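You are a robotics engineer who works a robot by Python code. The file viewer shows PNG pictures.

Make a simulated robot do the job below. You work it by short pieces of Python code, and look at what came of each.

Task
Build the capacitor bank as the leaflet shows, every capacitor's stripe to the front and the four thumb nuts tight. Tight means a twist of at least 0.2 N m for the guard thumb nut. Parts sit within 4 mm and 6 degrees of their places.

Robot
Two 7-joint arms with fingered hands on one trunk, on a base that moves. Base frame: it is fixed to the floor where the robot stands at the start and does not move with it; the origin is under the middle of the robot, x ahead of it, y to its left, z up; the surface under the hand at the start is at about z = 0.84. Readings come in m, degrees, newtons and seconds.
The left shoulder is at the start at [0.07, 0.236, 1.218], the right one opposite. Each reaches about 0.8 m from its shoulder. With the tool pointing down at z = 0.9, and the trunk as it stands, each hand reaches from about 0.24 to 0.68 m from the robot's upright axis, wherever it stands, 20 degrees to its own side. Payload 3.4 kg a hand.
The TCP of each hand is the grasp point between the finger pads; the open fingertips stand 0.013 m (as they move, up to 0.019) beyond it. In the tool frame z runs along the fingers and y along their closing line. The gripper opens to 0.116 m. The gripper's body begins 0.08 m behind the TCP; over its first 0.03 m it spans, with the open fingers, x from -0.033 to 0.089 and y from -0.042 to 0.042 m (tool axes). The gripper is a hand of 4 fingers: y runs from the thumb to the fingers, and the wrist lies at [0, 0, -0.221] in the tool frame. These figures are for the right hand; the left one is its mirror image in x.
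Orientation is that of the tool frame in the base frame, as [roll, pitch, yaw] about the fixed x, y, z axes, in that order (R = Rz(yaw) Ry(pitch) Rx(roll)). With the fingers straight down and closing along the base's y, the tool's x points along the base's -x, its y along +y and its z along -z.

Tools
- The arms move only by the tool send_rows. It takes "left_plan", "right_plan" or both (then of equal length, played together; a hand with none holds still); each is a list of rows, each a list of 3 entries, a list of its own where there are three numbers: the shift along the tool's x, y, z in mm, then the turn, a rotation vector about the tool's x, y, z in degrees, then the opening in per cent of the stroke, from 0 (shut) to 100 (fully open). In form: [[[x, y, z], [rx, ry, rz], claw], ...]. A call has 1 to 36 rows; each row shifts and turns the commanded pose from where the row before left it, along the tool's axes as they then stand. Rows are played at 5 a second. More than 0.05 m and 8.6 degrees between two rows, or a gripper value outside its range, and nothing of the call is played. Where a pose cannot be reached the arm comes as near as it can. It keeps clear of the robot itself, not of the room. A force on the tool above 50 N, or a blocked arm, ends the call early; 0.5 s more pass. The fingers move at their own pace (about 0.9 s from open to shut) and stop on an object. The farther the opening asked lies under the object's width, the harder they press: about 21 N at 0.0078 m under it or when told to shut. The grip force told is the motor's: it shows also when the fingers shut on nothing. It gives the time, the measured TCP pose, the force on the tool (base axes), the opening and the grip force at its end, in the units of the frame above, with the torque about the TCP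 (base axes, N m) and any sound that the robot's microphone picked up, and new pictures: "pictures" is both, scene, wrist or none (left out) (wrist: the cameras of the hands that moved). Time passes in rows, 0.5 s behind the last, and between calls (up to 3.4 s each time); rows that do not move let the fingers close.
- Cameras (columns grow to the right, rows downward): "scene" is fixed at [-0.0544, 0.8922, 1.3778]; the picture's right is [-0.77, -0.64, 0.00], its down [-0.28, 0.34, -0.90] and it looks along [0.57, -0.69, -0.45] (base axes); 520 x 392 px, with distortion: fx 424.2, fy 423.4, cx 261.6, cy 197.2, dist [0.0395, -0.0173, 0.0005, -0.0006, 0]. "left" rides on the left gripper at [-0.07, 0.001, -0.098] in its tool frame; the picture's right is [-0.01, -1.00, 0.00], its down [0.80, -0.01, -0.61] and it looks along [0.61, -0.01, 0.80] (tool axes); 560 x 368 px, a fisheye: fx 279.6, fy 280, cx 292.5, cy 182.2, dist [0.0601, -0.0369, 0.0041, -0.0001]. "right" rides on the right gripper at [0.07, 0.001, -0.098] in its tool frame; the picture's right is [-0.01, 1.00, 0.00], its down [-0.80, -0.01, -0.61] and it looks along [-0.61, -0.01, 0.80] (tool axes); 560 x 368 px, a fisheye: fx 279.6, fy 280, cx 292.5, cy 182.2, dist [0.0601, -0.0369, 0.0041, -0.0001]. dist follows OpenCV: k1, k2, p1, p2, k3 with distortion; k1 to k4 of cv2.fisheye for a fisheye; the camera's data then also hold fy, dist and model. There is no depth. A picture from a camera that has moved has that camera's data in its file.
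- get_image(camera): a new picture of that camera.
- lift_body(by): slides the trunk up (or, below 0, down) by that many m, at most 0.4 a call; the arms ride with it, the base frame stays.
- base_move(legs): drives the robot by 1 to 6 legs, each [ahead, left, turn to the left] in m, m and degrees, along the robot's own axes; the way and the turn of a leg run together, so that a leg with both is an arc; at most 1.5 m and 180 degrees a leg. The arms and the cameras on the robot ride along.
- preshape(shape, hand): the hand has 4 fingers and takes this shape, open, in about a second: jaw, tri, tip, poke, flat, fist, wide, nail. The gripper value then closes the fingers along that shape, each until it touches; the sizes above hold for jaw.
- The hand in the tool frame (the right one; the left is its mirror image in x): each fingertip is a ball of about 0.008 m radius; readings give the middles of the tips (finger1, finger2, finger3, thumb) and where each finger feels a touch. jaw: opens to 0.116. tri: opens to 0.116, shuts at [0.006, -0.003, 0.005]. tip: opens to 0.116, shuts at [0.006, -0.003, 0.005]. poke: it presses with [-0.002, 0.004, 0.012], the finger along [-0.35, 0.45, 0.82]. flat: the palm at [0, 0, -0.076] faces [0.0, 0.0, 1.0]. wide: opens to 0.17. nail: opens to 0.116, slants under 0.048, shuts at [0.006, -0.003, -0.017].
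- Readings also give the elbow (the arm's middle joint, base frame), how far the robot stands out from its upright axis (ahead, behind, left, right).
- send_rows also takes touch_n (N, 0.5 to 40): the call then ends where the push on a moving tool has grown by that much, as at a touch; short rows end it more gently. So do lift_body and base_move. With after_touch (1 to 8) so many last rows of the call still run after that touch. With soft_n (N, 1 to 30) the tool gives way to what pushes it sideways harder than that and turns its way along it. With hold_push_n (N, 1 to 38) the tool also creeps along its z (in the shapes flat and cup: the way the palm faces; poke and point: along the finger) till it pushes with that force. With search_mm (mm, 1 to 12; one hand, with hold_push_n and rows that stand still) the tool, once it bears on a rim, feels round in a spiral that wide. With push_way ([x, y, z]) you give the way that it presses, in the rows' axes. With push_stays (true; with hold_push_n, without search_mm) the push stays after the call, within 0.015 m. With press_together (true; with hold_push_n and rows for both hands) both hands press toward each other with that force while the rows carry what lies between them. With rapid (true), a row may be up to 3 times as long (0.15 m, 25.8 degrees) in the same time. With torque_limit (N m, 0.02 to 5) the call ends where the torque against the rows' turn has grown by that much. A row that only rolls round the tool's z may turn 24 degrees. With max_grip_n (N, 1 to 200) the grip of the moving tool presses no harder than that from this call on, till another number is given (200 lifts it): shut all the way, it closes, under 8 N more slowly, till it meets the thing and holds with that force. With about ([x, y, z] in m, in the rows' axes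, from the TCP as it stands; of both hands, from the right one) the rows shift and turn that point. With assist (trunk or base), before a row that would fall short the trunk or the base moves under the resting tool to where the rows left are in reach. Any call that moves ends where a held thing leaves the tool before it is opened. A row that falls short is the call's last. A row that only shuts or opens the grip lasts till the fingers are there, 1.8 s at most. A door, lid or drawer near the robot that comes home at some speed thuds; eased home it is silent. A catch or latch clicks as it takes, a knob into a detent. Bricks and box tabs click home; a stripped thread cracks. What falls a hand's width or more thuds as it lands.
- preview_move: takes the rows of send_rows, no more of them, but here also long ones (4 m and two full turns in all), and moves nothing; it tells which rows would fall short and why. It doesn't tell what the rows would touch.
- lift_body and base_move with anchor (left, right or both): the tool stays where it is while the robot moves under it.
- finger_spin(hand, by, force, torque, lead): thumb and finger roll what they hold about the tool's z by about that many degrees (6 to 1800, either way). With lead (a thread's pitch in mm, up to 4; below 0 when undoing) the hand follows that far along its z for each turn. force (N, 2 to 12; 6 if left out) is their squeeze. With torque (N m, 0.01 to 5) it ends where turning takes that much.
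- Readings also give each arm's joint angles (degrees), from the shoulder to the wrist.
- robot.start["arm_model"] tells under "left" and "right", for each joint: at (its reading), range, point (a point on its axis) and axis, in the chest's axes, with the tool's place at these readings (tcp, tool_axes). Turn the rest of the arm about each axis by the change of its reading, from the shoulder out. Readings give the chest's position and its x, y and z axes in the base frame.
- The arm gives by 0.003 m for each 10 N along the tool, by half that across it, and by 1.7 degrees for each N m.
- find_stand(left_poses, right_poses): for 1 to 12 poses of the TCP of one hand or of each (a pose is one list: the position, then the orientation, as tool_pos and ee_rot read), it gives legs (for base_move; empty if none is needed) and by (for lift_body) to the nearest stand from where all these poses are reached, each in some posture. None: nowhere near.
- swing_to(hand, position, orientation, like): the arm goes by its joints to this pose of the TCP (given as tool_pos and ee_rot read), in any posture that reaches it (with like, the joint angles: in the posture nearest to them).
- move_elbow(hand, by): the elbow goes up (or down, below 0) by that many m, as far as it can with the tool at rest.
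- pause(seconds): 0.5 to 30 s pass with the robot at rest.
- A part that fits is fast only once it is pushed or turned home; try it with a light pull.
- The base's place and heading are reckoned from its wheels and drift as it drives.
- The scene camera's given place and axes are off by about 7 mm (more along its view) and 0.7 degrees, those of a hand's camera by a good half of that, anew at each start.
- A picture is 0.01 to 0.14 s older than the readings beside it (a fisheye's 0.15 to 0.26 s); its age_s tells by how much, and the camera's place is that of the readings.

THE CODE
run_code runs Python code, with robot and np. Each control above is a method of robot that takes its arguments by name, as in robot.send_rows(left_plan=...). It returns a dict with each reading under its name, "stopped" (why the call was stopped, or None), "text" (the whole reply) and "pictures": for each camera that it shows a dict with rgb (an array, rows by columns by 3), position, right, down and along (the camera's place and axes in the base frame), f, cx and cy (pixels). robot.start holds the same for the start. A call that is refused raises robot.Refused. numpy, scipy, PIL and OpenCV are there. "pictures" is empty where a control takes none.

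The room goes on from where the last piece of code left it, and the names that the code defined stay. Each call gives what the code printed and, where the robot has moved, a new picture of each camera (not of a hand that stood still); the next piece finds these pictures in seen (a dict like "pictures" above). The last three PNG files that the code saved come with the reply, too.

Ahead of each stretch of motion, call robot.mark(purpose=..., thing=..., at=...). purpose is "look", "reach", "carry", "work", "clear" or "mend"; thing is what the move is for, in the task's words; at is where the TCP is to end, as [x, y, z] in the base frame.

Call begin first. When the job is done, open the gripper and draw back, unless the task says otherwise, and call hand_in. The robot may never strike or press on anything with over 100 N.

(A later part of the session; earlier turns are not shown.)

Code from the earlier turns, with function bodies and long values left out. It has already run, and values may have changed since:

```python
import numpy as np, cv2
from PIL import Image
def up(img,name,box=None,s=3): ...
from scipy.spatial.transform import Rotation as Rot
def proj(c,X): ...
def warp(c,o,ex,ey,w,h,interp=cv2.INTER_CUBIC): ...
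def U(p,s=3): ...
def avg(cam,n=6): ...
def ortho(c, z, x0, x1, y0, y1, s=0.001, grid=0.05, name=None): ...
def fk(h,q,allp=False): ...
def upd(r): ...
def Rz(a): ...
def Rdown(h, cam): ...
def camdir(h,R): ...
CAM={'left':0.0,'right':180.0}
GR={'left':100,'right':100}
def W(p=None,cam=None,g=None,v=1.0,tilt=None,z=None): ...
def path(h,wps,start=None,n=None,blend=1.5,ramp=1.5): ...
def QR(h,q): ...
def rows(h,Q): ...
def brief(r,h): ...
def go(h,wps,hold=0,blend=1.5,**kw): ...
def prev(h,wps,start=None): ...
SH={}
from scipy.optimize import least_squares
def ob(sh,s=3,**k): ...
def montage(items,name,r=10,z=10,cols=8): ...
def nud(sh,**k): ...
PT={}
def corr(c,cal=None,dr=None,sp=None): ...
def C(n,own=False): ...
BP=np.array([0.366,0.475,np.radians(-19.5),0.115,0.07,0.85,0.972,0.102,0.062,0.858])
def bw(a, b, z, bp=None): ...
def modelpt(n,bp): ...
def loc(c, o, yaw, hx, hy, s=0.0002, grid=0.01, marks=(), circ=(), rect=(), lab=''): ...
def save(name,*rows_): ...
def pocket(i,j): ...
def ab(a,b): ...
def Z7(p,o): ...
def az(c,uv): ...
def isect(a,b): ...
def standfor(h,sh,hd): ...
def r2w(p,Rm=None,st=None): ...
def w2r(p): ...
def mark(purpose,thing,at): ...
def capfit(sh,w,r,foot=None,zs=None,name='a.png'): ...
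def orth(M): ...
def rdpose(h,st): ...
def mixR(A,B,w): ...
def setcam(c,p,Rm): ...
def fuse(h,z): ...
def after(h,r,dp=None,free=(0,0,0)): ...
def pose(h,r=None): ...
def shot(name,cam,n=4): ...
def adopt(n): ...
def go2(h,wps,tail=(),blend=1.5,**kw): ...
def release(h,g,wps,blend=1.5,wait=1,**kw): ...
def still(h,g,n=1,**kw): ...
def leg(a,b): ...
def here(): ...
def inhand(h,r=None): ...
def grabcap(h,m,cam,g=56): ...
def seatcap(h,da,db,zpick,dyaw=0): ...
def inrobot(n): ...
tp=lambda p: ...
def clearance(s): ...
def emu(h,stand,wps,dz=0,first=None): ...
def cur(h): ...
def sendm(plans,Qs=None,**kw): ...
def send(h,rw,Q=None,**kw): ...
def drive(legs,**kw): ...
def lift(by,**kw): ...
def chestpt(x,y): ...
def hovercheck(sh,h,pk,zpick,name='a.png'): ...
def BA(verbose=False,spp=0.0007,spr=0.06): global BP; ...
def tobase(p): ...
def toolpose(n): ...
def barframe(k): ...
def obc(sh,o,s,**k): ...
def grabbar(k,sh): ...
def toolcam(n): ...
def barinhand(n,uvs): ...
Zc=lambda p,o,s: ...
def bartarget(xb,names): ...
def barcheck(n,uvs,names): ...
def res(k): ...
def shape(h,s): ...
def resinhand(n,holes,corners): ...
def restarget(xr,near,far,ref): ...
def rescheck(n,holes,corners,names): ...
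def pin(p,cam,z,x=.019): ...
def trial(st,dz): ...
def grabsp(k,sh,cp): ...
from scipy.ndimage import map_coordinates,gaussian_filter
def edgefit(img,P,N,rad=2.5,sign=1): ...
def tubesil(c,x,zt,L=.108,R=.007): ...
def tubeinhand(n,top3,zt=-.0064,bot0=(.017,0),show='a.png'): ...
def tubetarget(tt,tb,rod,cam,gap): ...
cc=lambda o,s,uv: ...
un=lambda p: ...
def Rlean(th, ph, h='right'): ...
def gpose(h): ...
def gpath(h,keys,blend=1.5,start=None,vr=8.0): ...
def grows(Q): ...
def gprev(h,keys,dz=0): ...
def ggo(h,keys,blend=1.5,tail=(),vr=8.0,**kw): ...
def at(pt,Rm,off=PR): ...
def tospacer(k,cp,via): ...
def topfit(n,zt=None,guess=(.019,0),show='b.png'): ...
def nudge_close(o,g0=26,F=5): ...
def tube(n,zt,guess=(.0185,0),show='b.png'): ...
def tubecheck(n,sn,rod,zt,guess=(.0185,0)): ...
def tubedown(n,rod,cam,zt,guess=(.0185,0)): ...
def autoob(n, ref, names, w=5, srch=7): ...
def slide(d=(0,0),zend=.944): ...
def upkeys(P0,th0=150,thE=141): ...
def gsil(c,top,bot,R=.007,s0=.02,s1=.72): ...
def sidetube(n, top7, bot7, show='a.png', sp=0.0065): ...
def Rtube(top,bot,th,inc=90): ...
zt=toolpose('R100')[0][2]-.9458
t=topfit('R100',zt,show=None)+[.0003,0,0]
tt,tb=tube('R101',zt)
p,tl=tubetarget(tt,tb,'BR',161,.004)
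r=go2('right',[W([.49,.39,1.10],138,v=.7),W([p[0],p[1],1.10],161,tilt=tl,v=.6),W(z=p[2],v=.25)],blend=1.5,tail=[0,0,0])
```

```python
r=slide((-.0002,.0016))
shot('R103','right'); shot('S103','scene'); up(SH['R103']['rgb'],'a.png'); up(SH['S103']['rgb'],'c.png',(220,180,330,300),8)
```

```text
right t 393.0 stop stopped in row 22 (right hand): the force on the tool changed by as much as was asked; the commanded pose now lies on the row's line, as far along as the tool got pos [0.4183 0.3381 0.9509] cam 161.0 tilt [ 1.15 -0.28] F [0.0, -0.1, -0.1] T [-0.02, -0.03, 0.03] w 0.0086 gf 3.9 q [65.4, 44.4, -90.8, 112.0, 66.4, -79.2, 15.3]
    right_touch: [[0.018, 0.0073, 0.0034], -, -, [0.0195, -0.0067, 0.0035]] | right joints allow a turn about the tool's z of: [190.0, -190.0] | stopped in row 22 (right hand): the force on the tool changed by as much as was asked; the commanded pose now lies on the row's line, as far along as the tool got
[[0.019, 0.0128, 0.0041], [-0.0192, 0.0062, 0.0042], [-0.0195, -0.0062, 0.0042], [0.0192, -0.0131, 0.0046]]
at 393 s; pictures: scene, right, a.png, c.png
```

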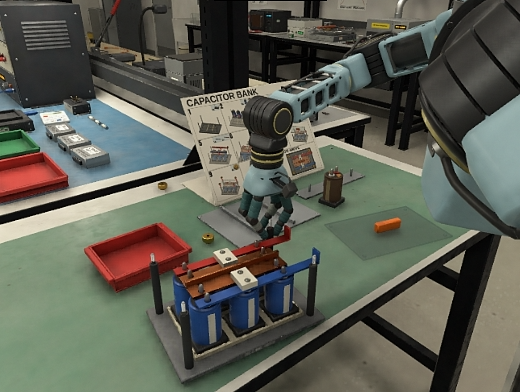

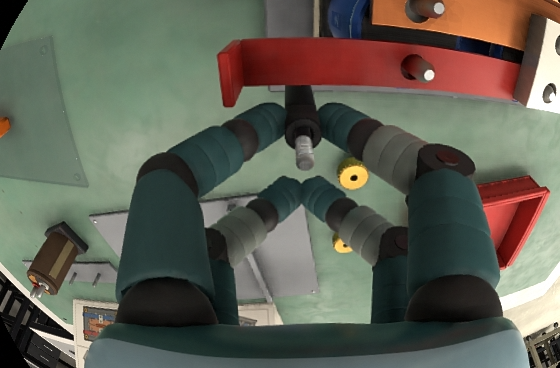

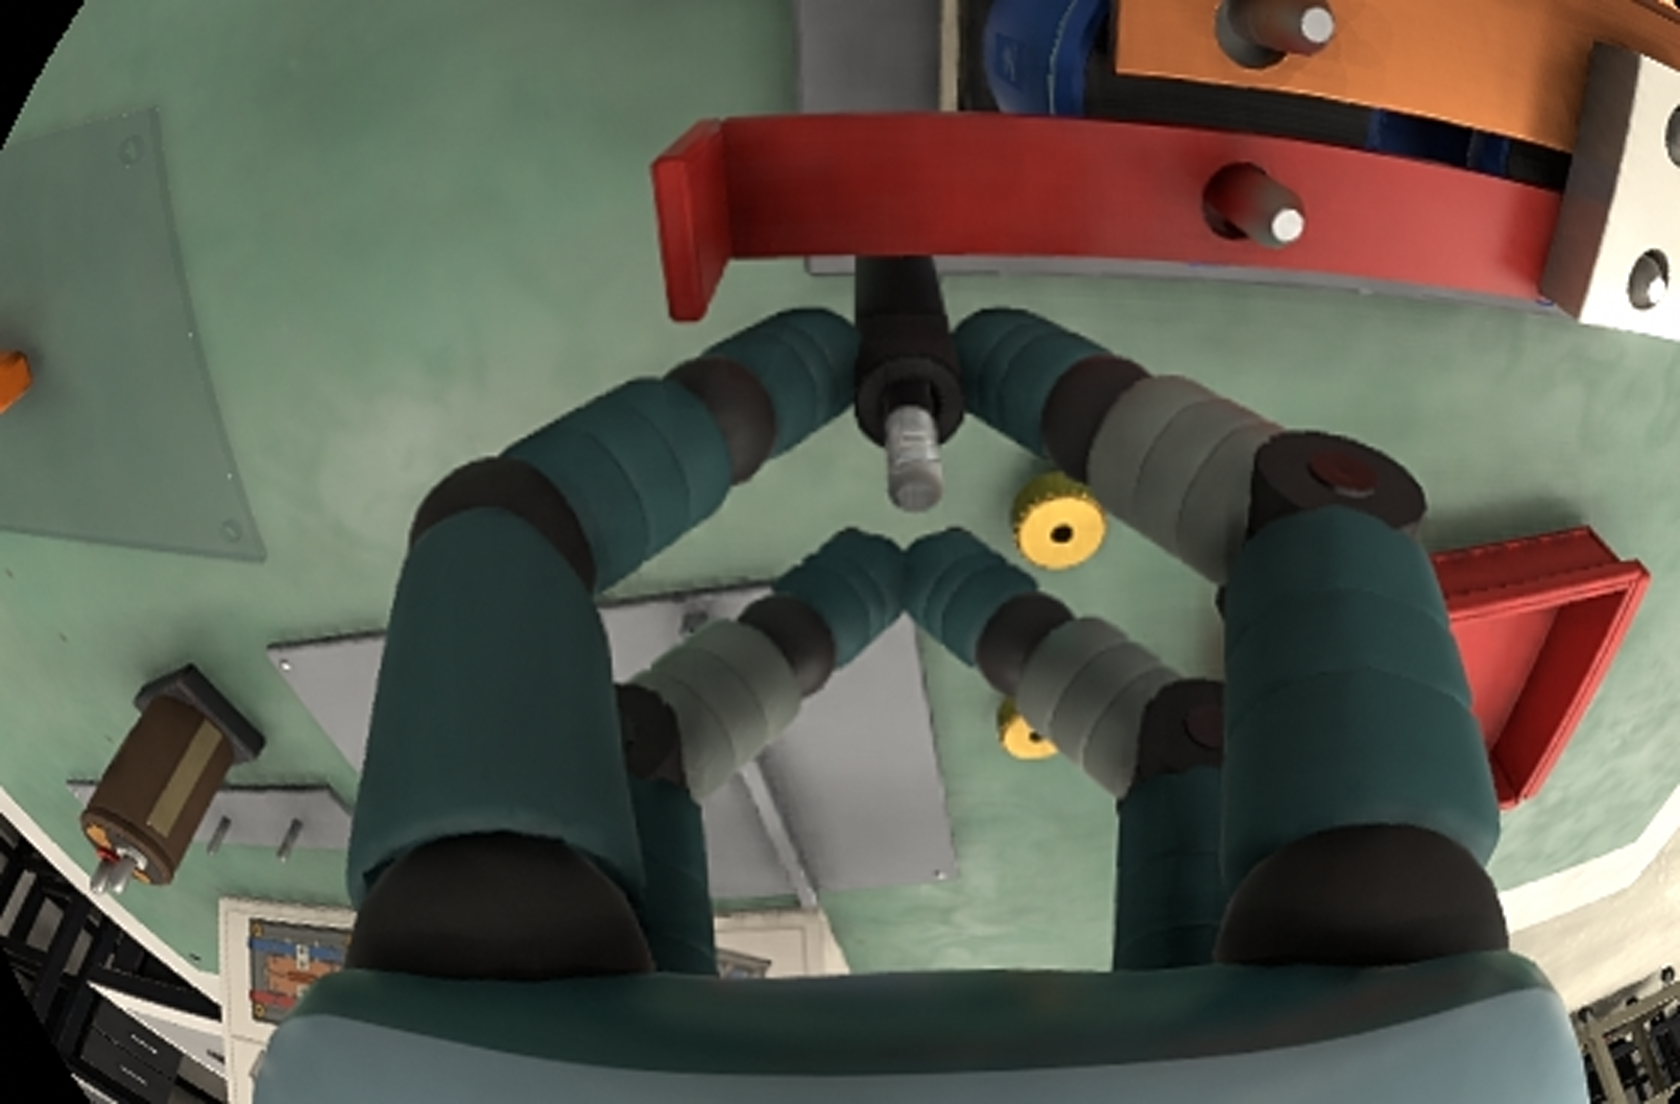

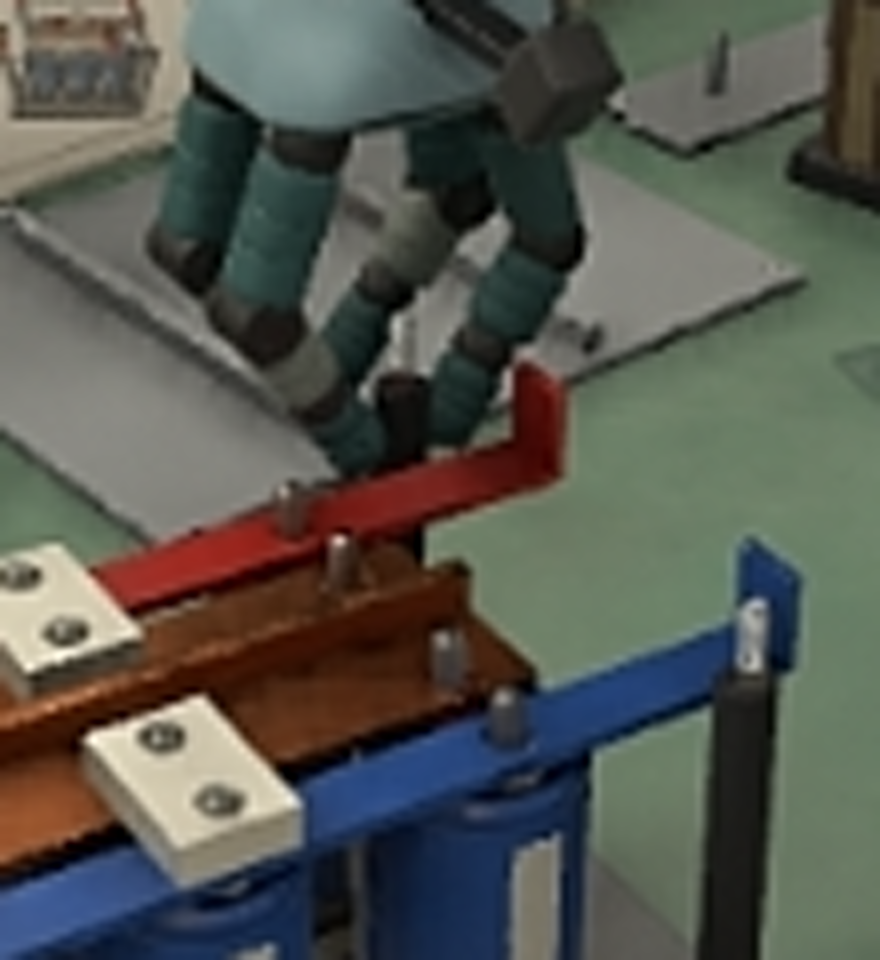

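```python
c=cur('right'); mark('clear','spacer',[c[0],c[1],1.0])
r=release('right',19,[W(z=1.005,v=.6,tilt=(0,0))],blend=1)
shot('R104','right'); shot('S104','scene',8)
GY=64
a=loc(C('R102',1),[.29,.02,.8437],GY,.15,.11,.0004,grid=.02); b=loc(C('S104'),[.29,.02,.8437],GY,.15,.11,.0004,grid=.02); c_=loc(C('R104'),[.29,.02,.8437],GY,.15,.11,.0004,grid=.02)
Image.fromarray(np.clip((np.hstack([a,c_,b]).astype(float)-50)*2.2,0,255).astype(np.uint8)).save('a.png')
up(SH['R102']['rgb'],'b.png',(20,60,90,105),14); up(SH['S104']['rgb'],'c.png',(360,205,420,245),16)
```

```text
right t 395.3 stop None pos [0.4177 0.338  1.0051] cam 161.0 tilt [0.01 0.03] F [0.1, -0.1, 0.2] T [-0.02, -0.01, -0.03] w 0.0228 gf 0.2 q [69.9, 45.4, -86.5, 116.4, 72.6, -86.5, 16.6]
    right joints allow a turn about the tool's z of: [160.0, -190.0]
at 395 s; pictures: scene, right, a.png, b.png, c.png
```

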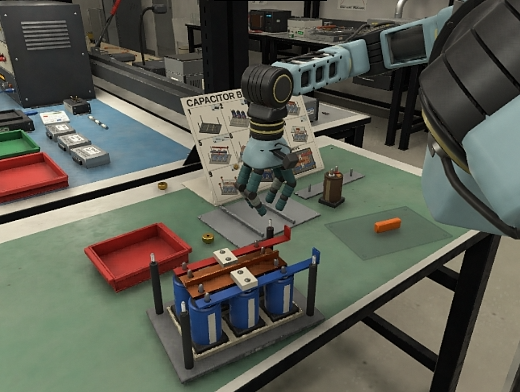

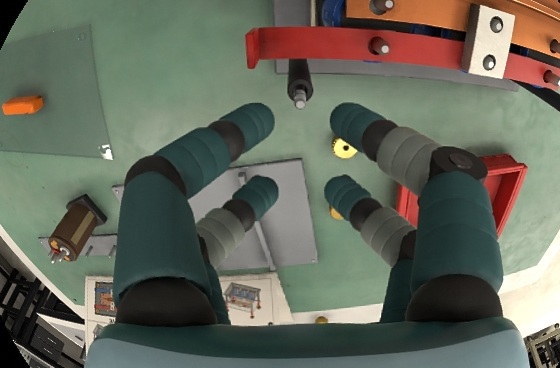

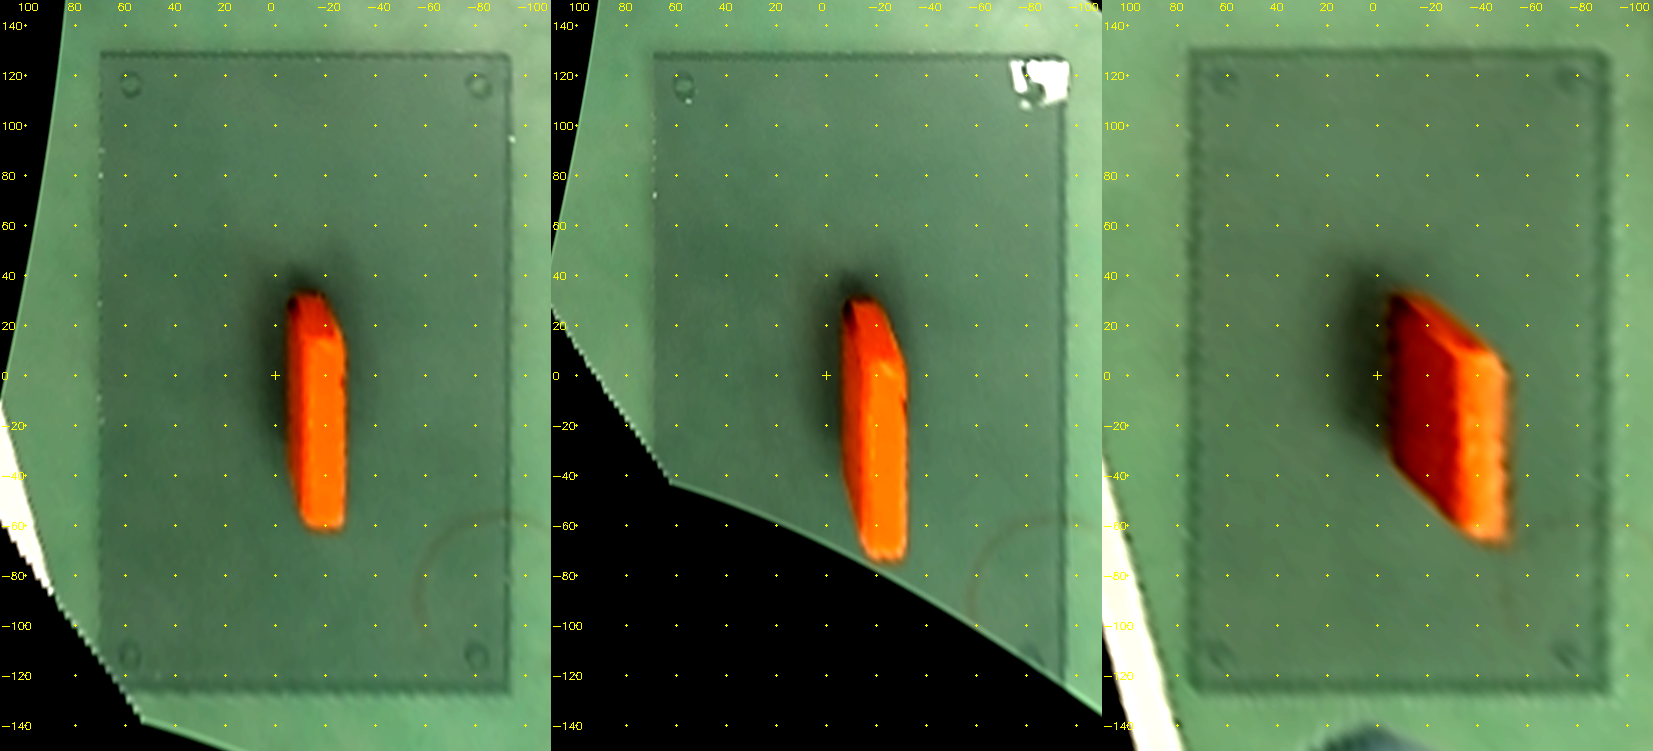

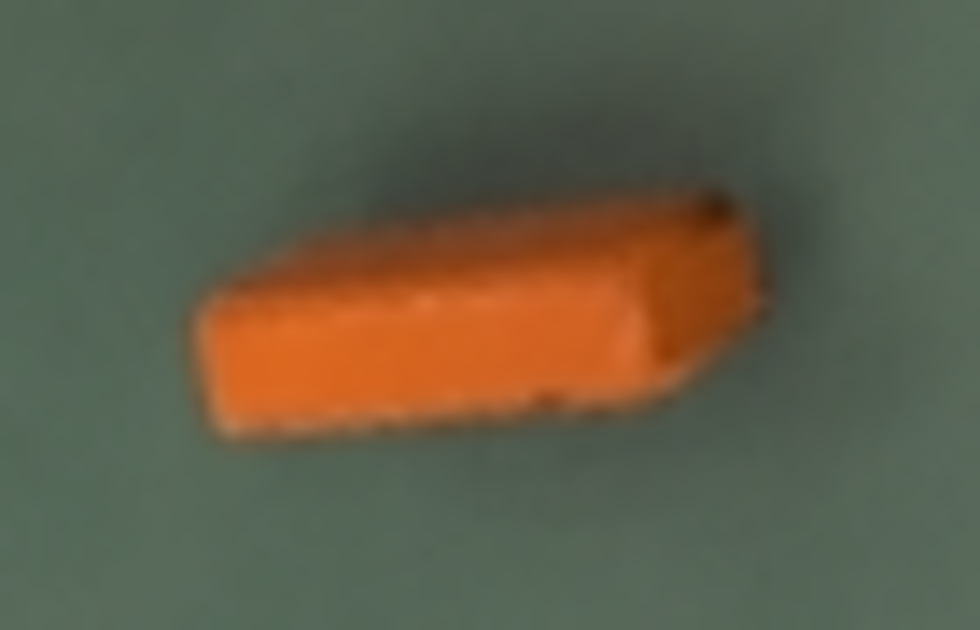

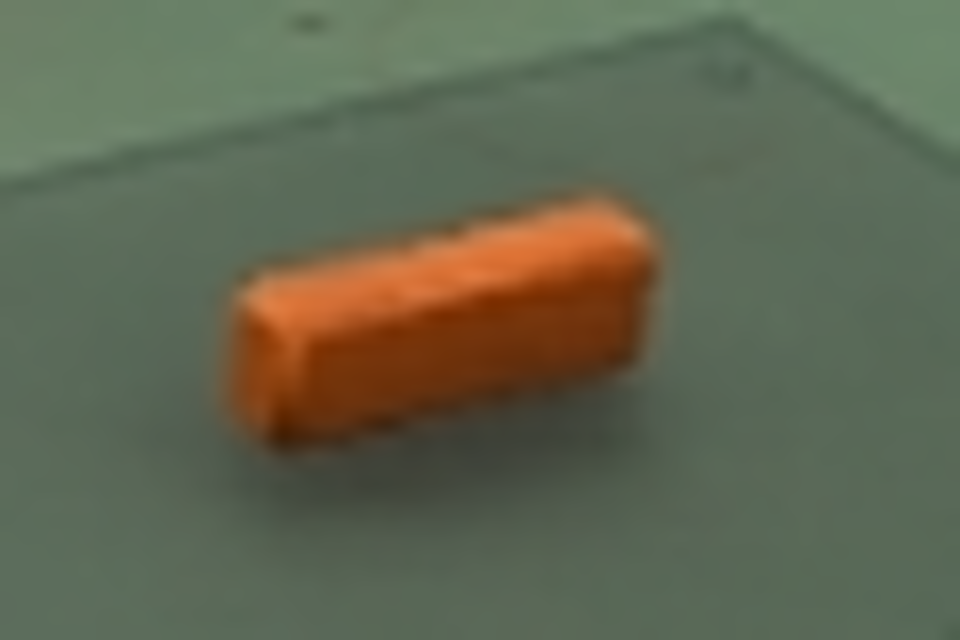

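```python
GC=np.r_[(np.array([.29,.02,0])+Rz(64)@[.002,-.0117,0])[:2],.8437]; GY=63.8
mark('reach','guard',[GC[0],GC[1],.861])
wps=[W([.40,.16,.99],115,30),W([GC[0]+.004,GC[1]+.008,.94],GY,30,v=.9),W([GC[0],GC[1],.905],v=.6)]
prev('right',wps+[W(z=.861),W(z=.88),W([.325,.03,.93]),W([.385,.12,1.0],66),W([.405,.25,1.012],69),W([*BP[:2],1.012],71),W(z=.97)])
r=go2('right',wps,tail=[30,30],max_grip_n=14); print(r['right_elbow'])
shot('R105','right'); up(SH['R105']['rgb'],'a.png')
```

```text
29 rows: every row is in reach
right fingertips at the last pose, as now bent (base frame): [[0.396, 0.486, 0.965], [0.384, 0.45, 0.965], [0.348, 0.462, 0.965], [0.36, 0.498, 0.966]]
right t 399.9 stop None pos [0.3012 0.0176 0.9053] cam 63.8 tilt [-0.03 -0.05] F [-0.5, 0.2, -0.3] T [0.03, 0.03, -0.02] w 0.0344 gf 0.1 q [49.7, 108.0, -105.0, 131.6, 56.7, -43.5, 79.2]
    right_mean force: [0.2, -0.13, -0.08] | right joints allow a turn about the tool's z of: [100.0, -260.0]
[0.1605, -0.1271, 1.356]
at 400 s; pictures: scene, right, a.png
```

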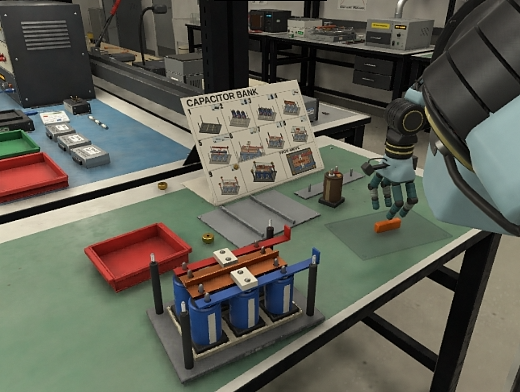

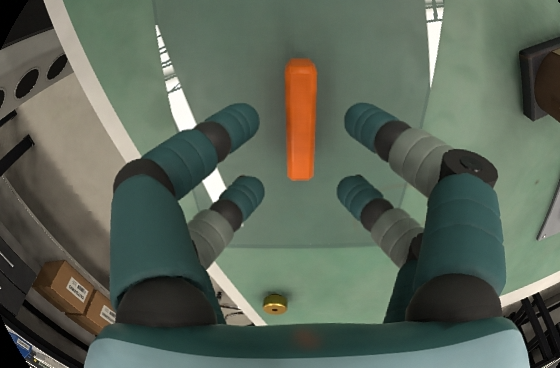

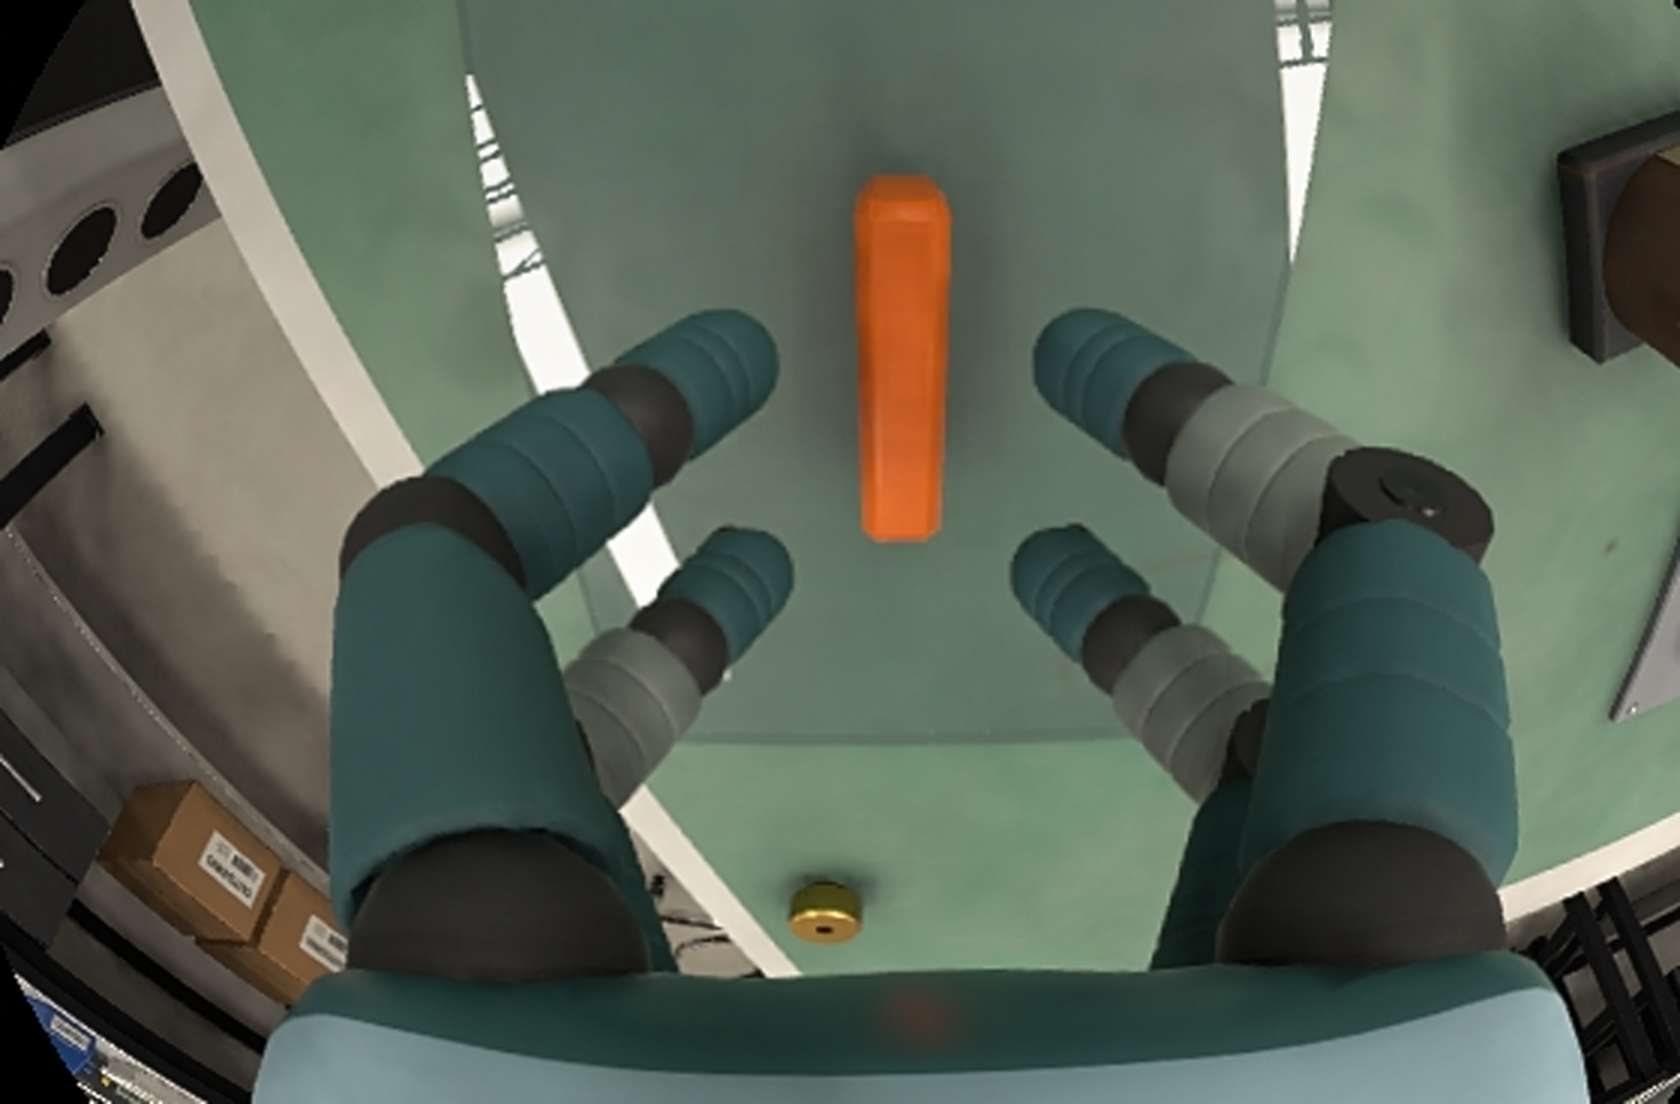

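```python
ob('R105',s=3,n3=(823,929),scr3=(1634,709))
BA(); adopt('R105'); c=C('R105',1); print(cur('right'))
def con(im,lo=50,k=2.2): return np.clip((im.astype(float)-lo)*k,0,255).astype(np.uint8)
a=con(loc(c,GC,GY,.14,.10,.0003,grid=0,rect=[(0,0,.127,.082)],circ=[(i*.115,j*.07,.0045) for i in(1,-1) for j in(1,-1)]))
b=con(loc(C('R102',1),GC,GY,.14,.10,.0003,grid=0,rect=[(0,0,.127,.082)],circ=[(i*.115,j*.07,.007) for i in(1,-1) for j in(1,-1)]))
Image.fromarray(np.hstack([a,b])).save('a.png')
Image.fromarray(np.hstack([loc(C(n,1),[*GC[:2],z],GY,.05,.02,.00012,grid=0,rect=[(0,0,.035,.008)],lab=n+' %.3f'%z) for n in('R105','R102') for z in(.8437,.866)])).save('b.png')
```

```text
rms px 0.34 big []
right [-3.4  2.8  1.6] [-0.15 -0.11 -0.02] BP [0.3719 0.4753] -18.96 [0.115  0.0699 0.8514 0.9759 0.103  0.0668 0.8583] stand [-0.81  1.13  0.12]
{'R100': [-0.35, 0.28, 0.84, -0.01, 0.01, -0.02], 'R102': [0.47, 0.14, -0.13, -0.02, -0.01, 0.0], 'R105': [-0.35, 0.05, -0.48, 0.02, 0.02, -0.01]}
[ 3.00871780e-01  1.74511175e-02  9.04766651e-01  6.37754294e+01
 -2.66370002e-02 -5.43719981e-02  3.00000000e+01]
at 400 s; pictures: a.png, b.png
```

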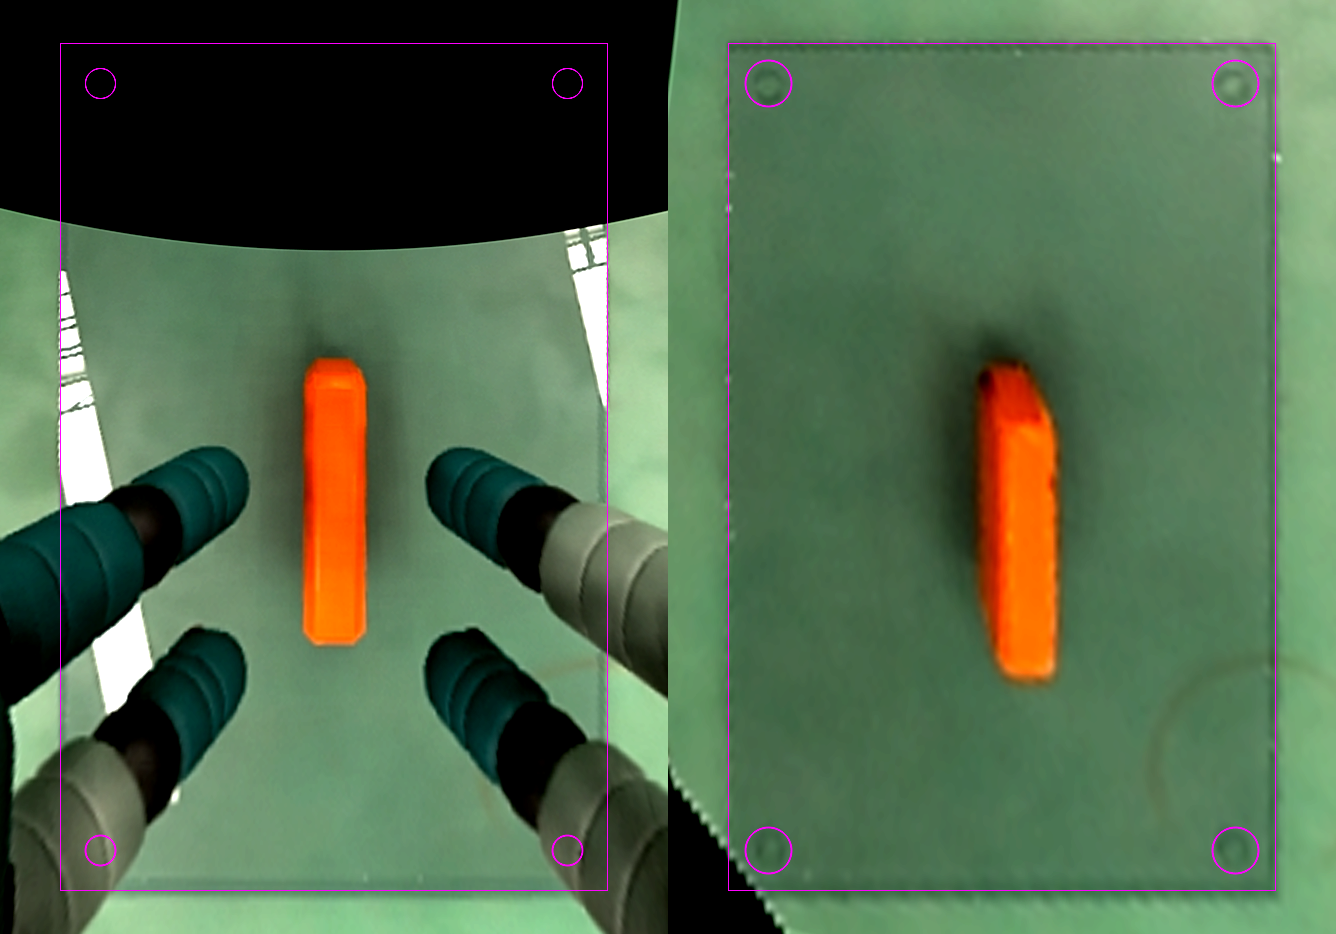

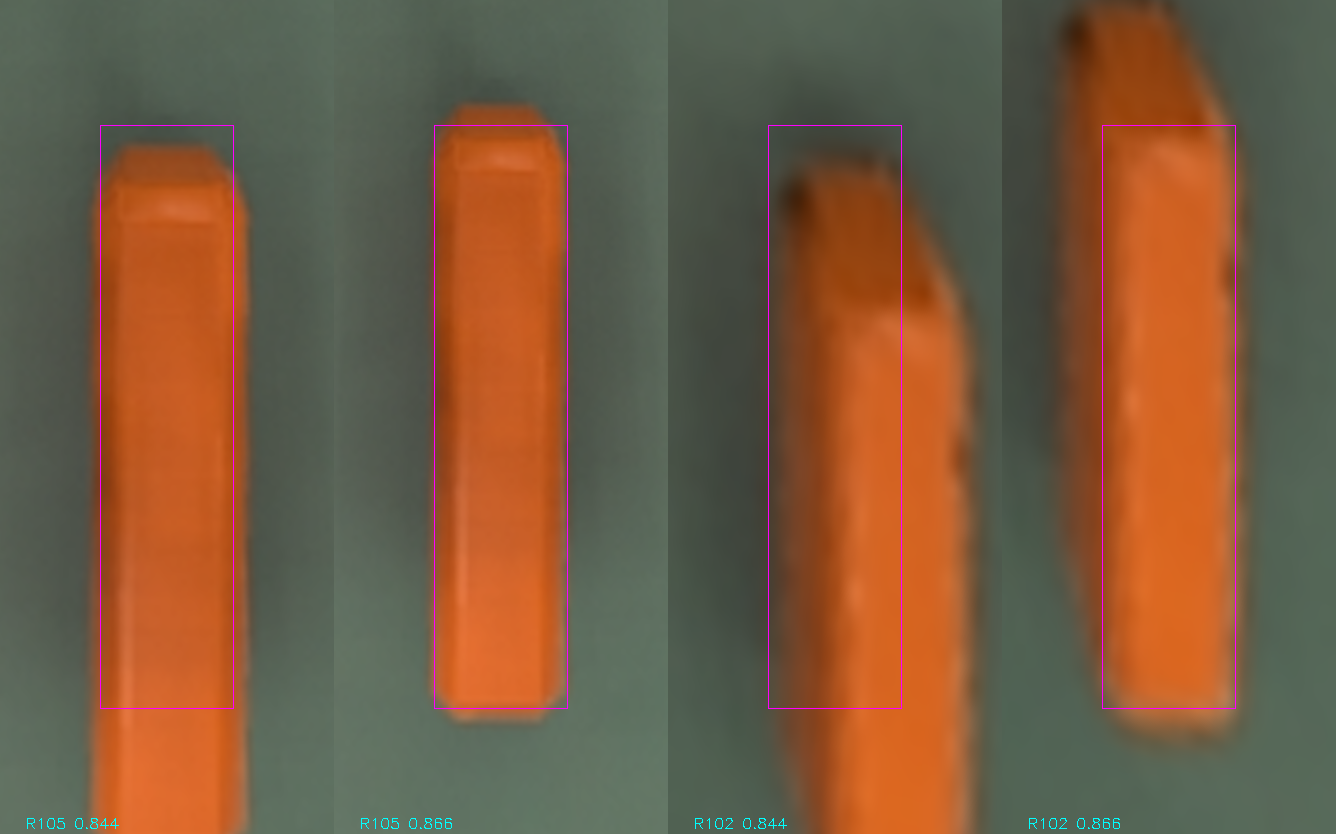

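```python
g=GC[:2]+(Rz(GY)@[0,-.0002,0])[:2]
r=go2('right',[W([*g,.885],GY,27,v=.4),W(z=.862,v=.25)],tail=[27,0,0,0],blend=1,max_grip_n=16); print(r['right_fingertips'])
shot('R106','right'); up(SH['R106']['rgb'],'a.png')
```

```text
right t 402.7 stop None pos [0.3017 0.0167 0.8623] cam 63.8 tilt [-0.03 -0.05] F [-0.5, 0.8, 0.0] T [-0.04, -0.04, 0.05] w 0.0125 gf 16.1 q [47.9, 99.6, -108.7, 124.0, 51.3, -38.8, 84.9]
    right_mean force: [-0.45, -0.02, 0.04] | right_touch: [[0.0188, 0.0079, 0.0039], [-0.0193, 0.0074, 0.0045], [-0.0196, -0.0093, 0.0035], [0.0185, -0.0099, 0.0042]] | right joints allow a turn about the tool's z of: [90.0, -260.0]
[[0.0189, 0.0126, 0.0035], [-0.019, 0.0117, 0.0051], [-0.0189, -0.0152, 0.0045], [0.019, -0.0139, 0.0052]]
at 403 s; pictures: scene, right, a.png
```

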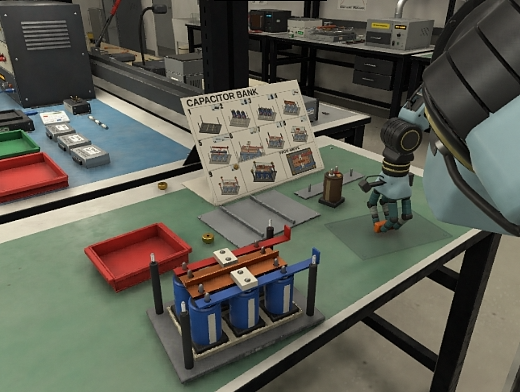

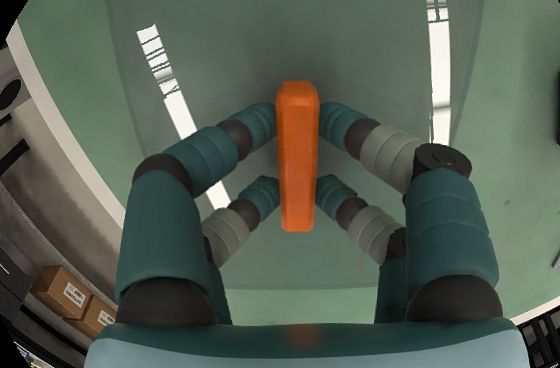

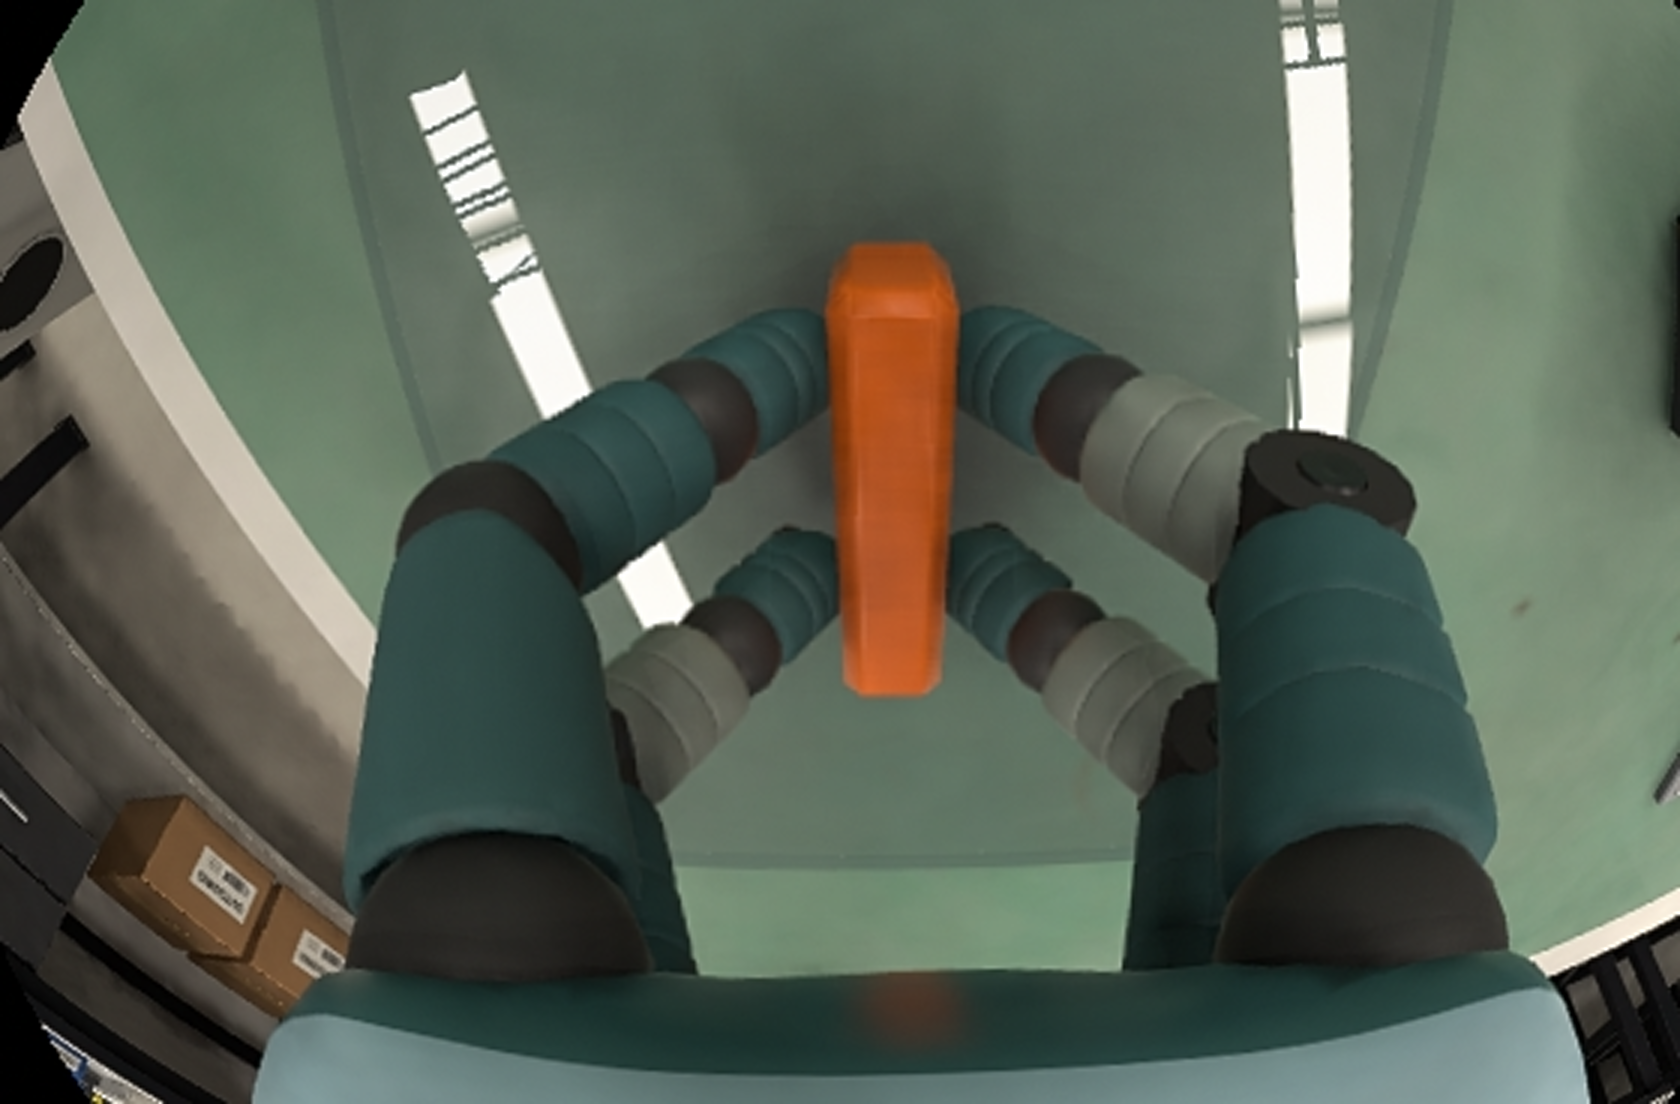

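```python
GS=dict(W=.082,L=.127,hw=.008,h1=.022,xf=.0345,xn=.033)
def gfeat(S):
    F=[]
    for sg in(1,-1):
        for x in np.linspace(.066,.004,10): F.append(([x,sg*S['W'],0],[0,sg,0],0))
        for x in np.linspace(.028,-.028,10): F.append(([x,sg*S['hw'],-S['h1']],[0,sg,0],1))
    for y in np.linspace(-.042,.052,10): F.append(([-S['L'],y,0],[-1,0,0],0))
    for y in np.linspace(-.003,.003,4): F+=[([-S['xf'],y,-S['h1']],[-1,0,0],1),([S['xn'],y,0],[1,0,0],1)]
    return np.array([f[0] for f in F]),np.array([f[1] for f in F],float),np.array([f[2] for f in F])
def gproj(c,x,S):
    P,N,K=gfeat(S); Rg=Rot.from_rotvec(x[3:6]); uv=proj(c,x[:3]+Rg.apply(P)); n=proj(c,x[:3]+Rg.apply(P+N*.0003))-uv
    T=proj(c,x[:3]+Rg.apply(P+np.cross(N,[0,0,1])*.0003))-uv; nn=np.c_[-T[:,1],T[:,0]]; nn*=np.sign((nn*n).sum(1))[:,None]; return uv,nn/np.linalg.norm(nn,axis=1)[:,None],K
def gmeas(n,x,S,rad,both=False):
    c=toolcam(n); im=SH[n]['rgb'].astype(float)/255; uv,N,K=gproj(c,x,S)
    o0,g0=edgefit(gaussian_filter(im[...,1],.5),uv,N,rad); o1,g1=edgefit(im[...,1]-im[...,0],uv,N,rad)
    o=np.where(K==0,o0,o1); g=np.where(K==0,g0,g1); w=np.minimum(g/np.where(K==0,.015,.08),1); return uv+o[:,None]*N,N,w
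def gdraw(n,x,S,name='a.png'):
    im=cv2.resize(SH[n]['rgb'],None,fx=3,fy=3,interpolation=cv2.INTER_CUBIC)
    for q in gproj(toolcam(n),x,S)[0]: cv2.circle(im,tuple(int(round(v)) for v in q*3+1),1,(255,0,255),-1)
    Image.fromarray(im[:950,250:1520]).save(name)
def gpose0(n):
    p,Rm=toolpose(n); return np.r_[Rm.T@([*GC[:2],.8445]-p),Rot.from_matrix(Rm.T@Rdown('right',GY)).as_rotvec()]
X5,X6=gpose0('R105'),gpose0('R106'); X6[1]=-.001
keys=['W','L','h1','xf','xn']; S=dict(GS)
def unp(v):
    S=dict(GS); S.update(dict(zip(keys,v[:5]))); a=X5.copy(); b=X6.copy(); a[[1,5]]=v[5:7]; b[[0,1,2,5]]=v[7:11]; a[0]=v[11]; return S,a,b
v=np.r_[[GS[k] for k in keys],X5[[1,5]],X6[[0,1,2,5]],X5[0]]
for it in range(4):
    S,a,b=unp(v); M5=gmeas('R105',a,S,3 if it<2 else 1.5); M6=gmeas('R106',b,S,3 if it<2 else 1.5)
    def f(v):
        S,a,b=unp(v); return np.r_[M5[2]*((gproj(toolcam('R105'),a,S)[0]-M5[0])*M5[1]).sum(1),M6[2]*((gproj(toolcam('R106'),b,S)[0]-M6[0])*M6[1]).sum(1),(v[11]-X5[0])/.0003]
    s=least_squares(f,v,x_scale=.001,loss='soft_l1',f_scale=.25); v=s.x
S,a,b=unp(v); print({k:round(x*1000,2) for k,x in S.items()},'rms',s.fun.std().round(2)); print('R105',(a[:3]*1000).round(2),np.degrees(a[3:]).round(2),'prior',(X5[:3]*1000).round(2),np.degrees(X5[3:]).round(2)); print('R106',(b[:3]*1000).round(2),np.degrees(b[3:]).round(2),'prior',(X6[:3]*1000).round(2))
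gdraw('R106',b,S); GS=S; XG=b
```

```text
{'W': np.float64(81.88), 'L': np.float64(128.2), 'hw': 8.0, 'h1': np.float64(20.64), 'xf': np.float64(36.68), 'xn': np.float64(32.85)} rms 0.36
R105 [-0.47  0.46 60.27] [0.13 0.   0.44] prior [-0.47  0.67 60.27] [ 0.13  0.   -0.11]
R106 [-1.33 -1.8  18.37] [ 0.15 -0.01  0.02] prior [-0.07 -1.   17.83]
at 403 s; pictures: a.png
```

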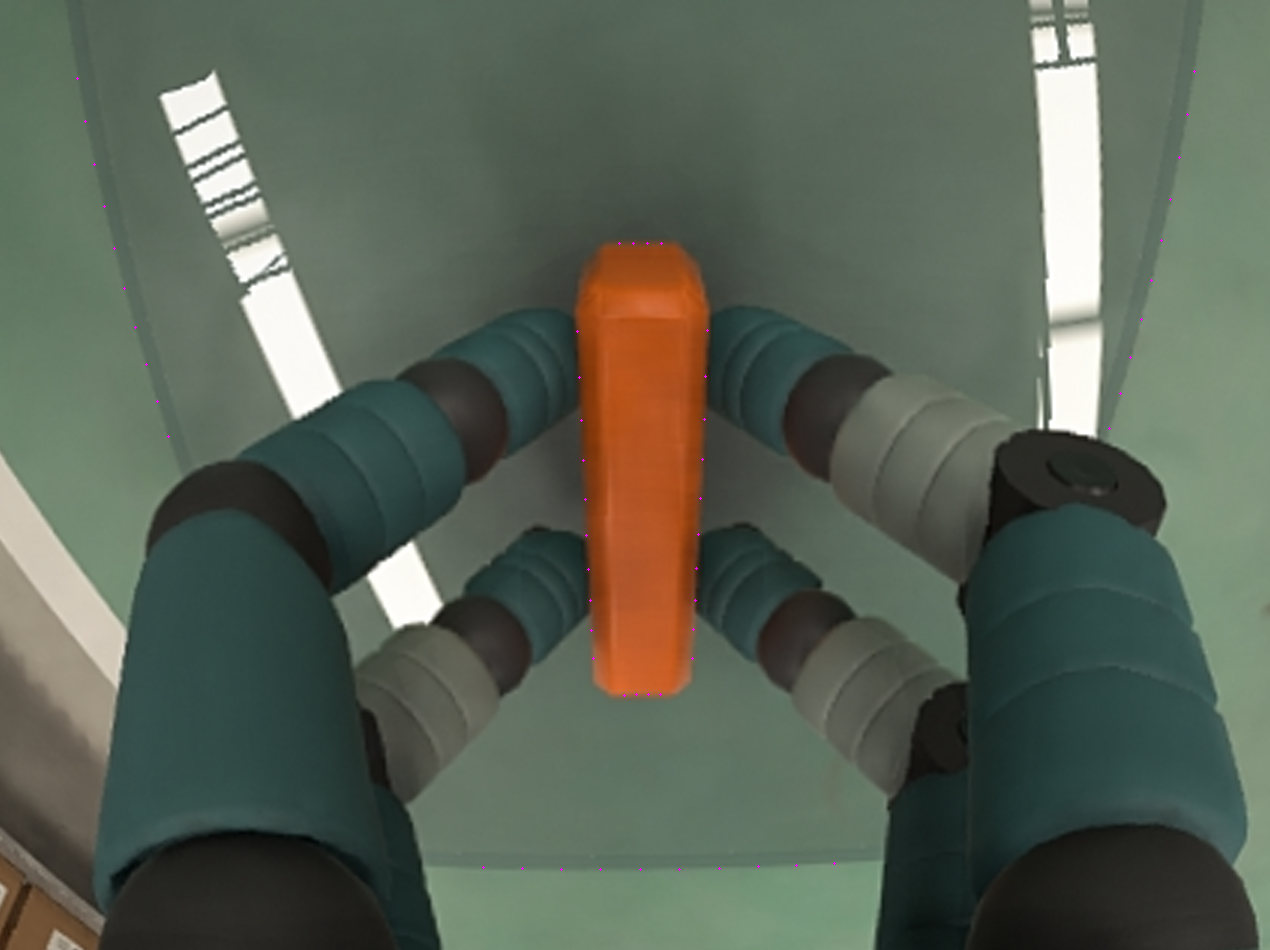

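```python
import inspect
print(XG, GS if np.size(GS)<30 else np.shape(GS))
print(cur('right'), GR, CAM, BP)
print([k for k in PT])
```

```text
[-0.00132602 -0.00180438  0.0183704   0.00254062 -0.0002226   0.00031594] {'W': np.float64(0.08187887060485043), 'L': np.float64(0.1282000909914388), 'hw': 0.008, 'h1': np.float64(0.020641906639295785), 'xf': np.float64(0.0366823232441461), 'xn': np.float64(0.032852796483250325)}
[ 3.01980646e-01  1.64488267e-02  8.62327705e-01  6.37767090e+01
 -2.63223398e-02 -5.35640780e-02  0.00000000e+00] {'left': 40.0, 'right': 0.0} {'left': np.float64(87.64076645024431), 'right': np.float64(63.776708989462904)} [ 0.37186837  0.47533189 -0.33097709  0.11498949  0.06992661  0.85139786
  0.97589086  0.10302461  0.06680543  0.85831264]
['Aw', 'Ar', 'b1', 'b2', 'b3', 'r2', 'r3', 'c2', 'c3', 'c5', 'c6', 'scr1', 'trayNL', 'gh', 'sp1', 'sp2', 'sp3', 'scr3', 'leafL', 'r1', 'c1', 'n1', 'n2', 'n3', 'P1w', 'P1r', 'Ra1', 'Ra2', 'c4', 'n4', 'sp4', 'Rb1', 'Rb2', 'Cw', 'Cr', 'A2w', 'A2r', 'C2r', 'C2w', 'Dw', 'Dr', 'D2w', 'D2r', 'P2w', 'P2r', 'P4w', 'P4r', 'P3w', 'P3r', 'P6r', 'P6w', 'P5r', 'P5w', 'scr2', 'tA']
at 403 s; pictures: none, as the robot has not moved
```

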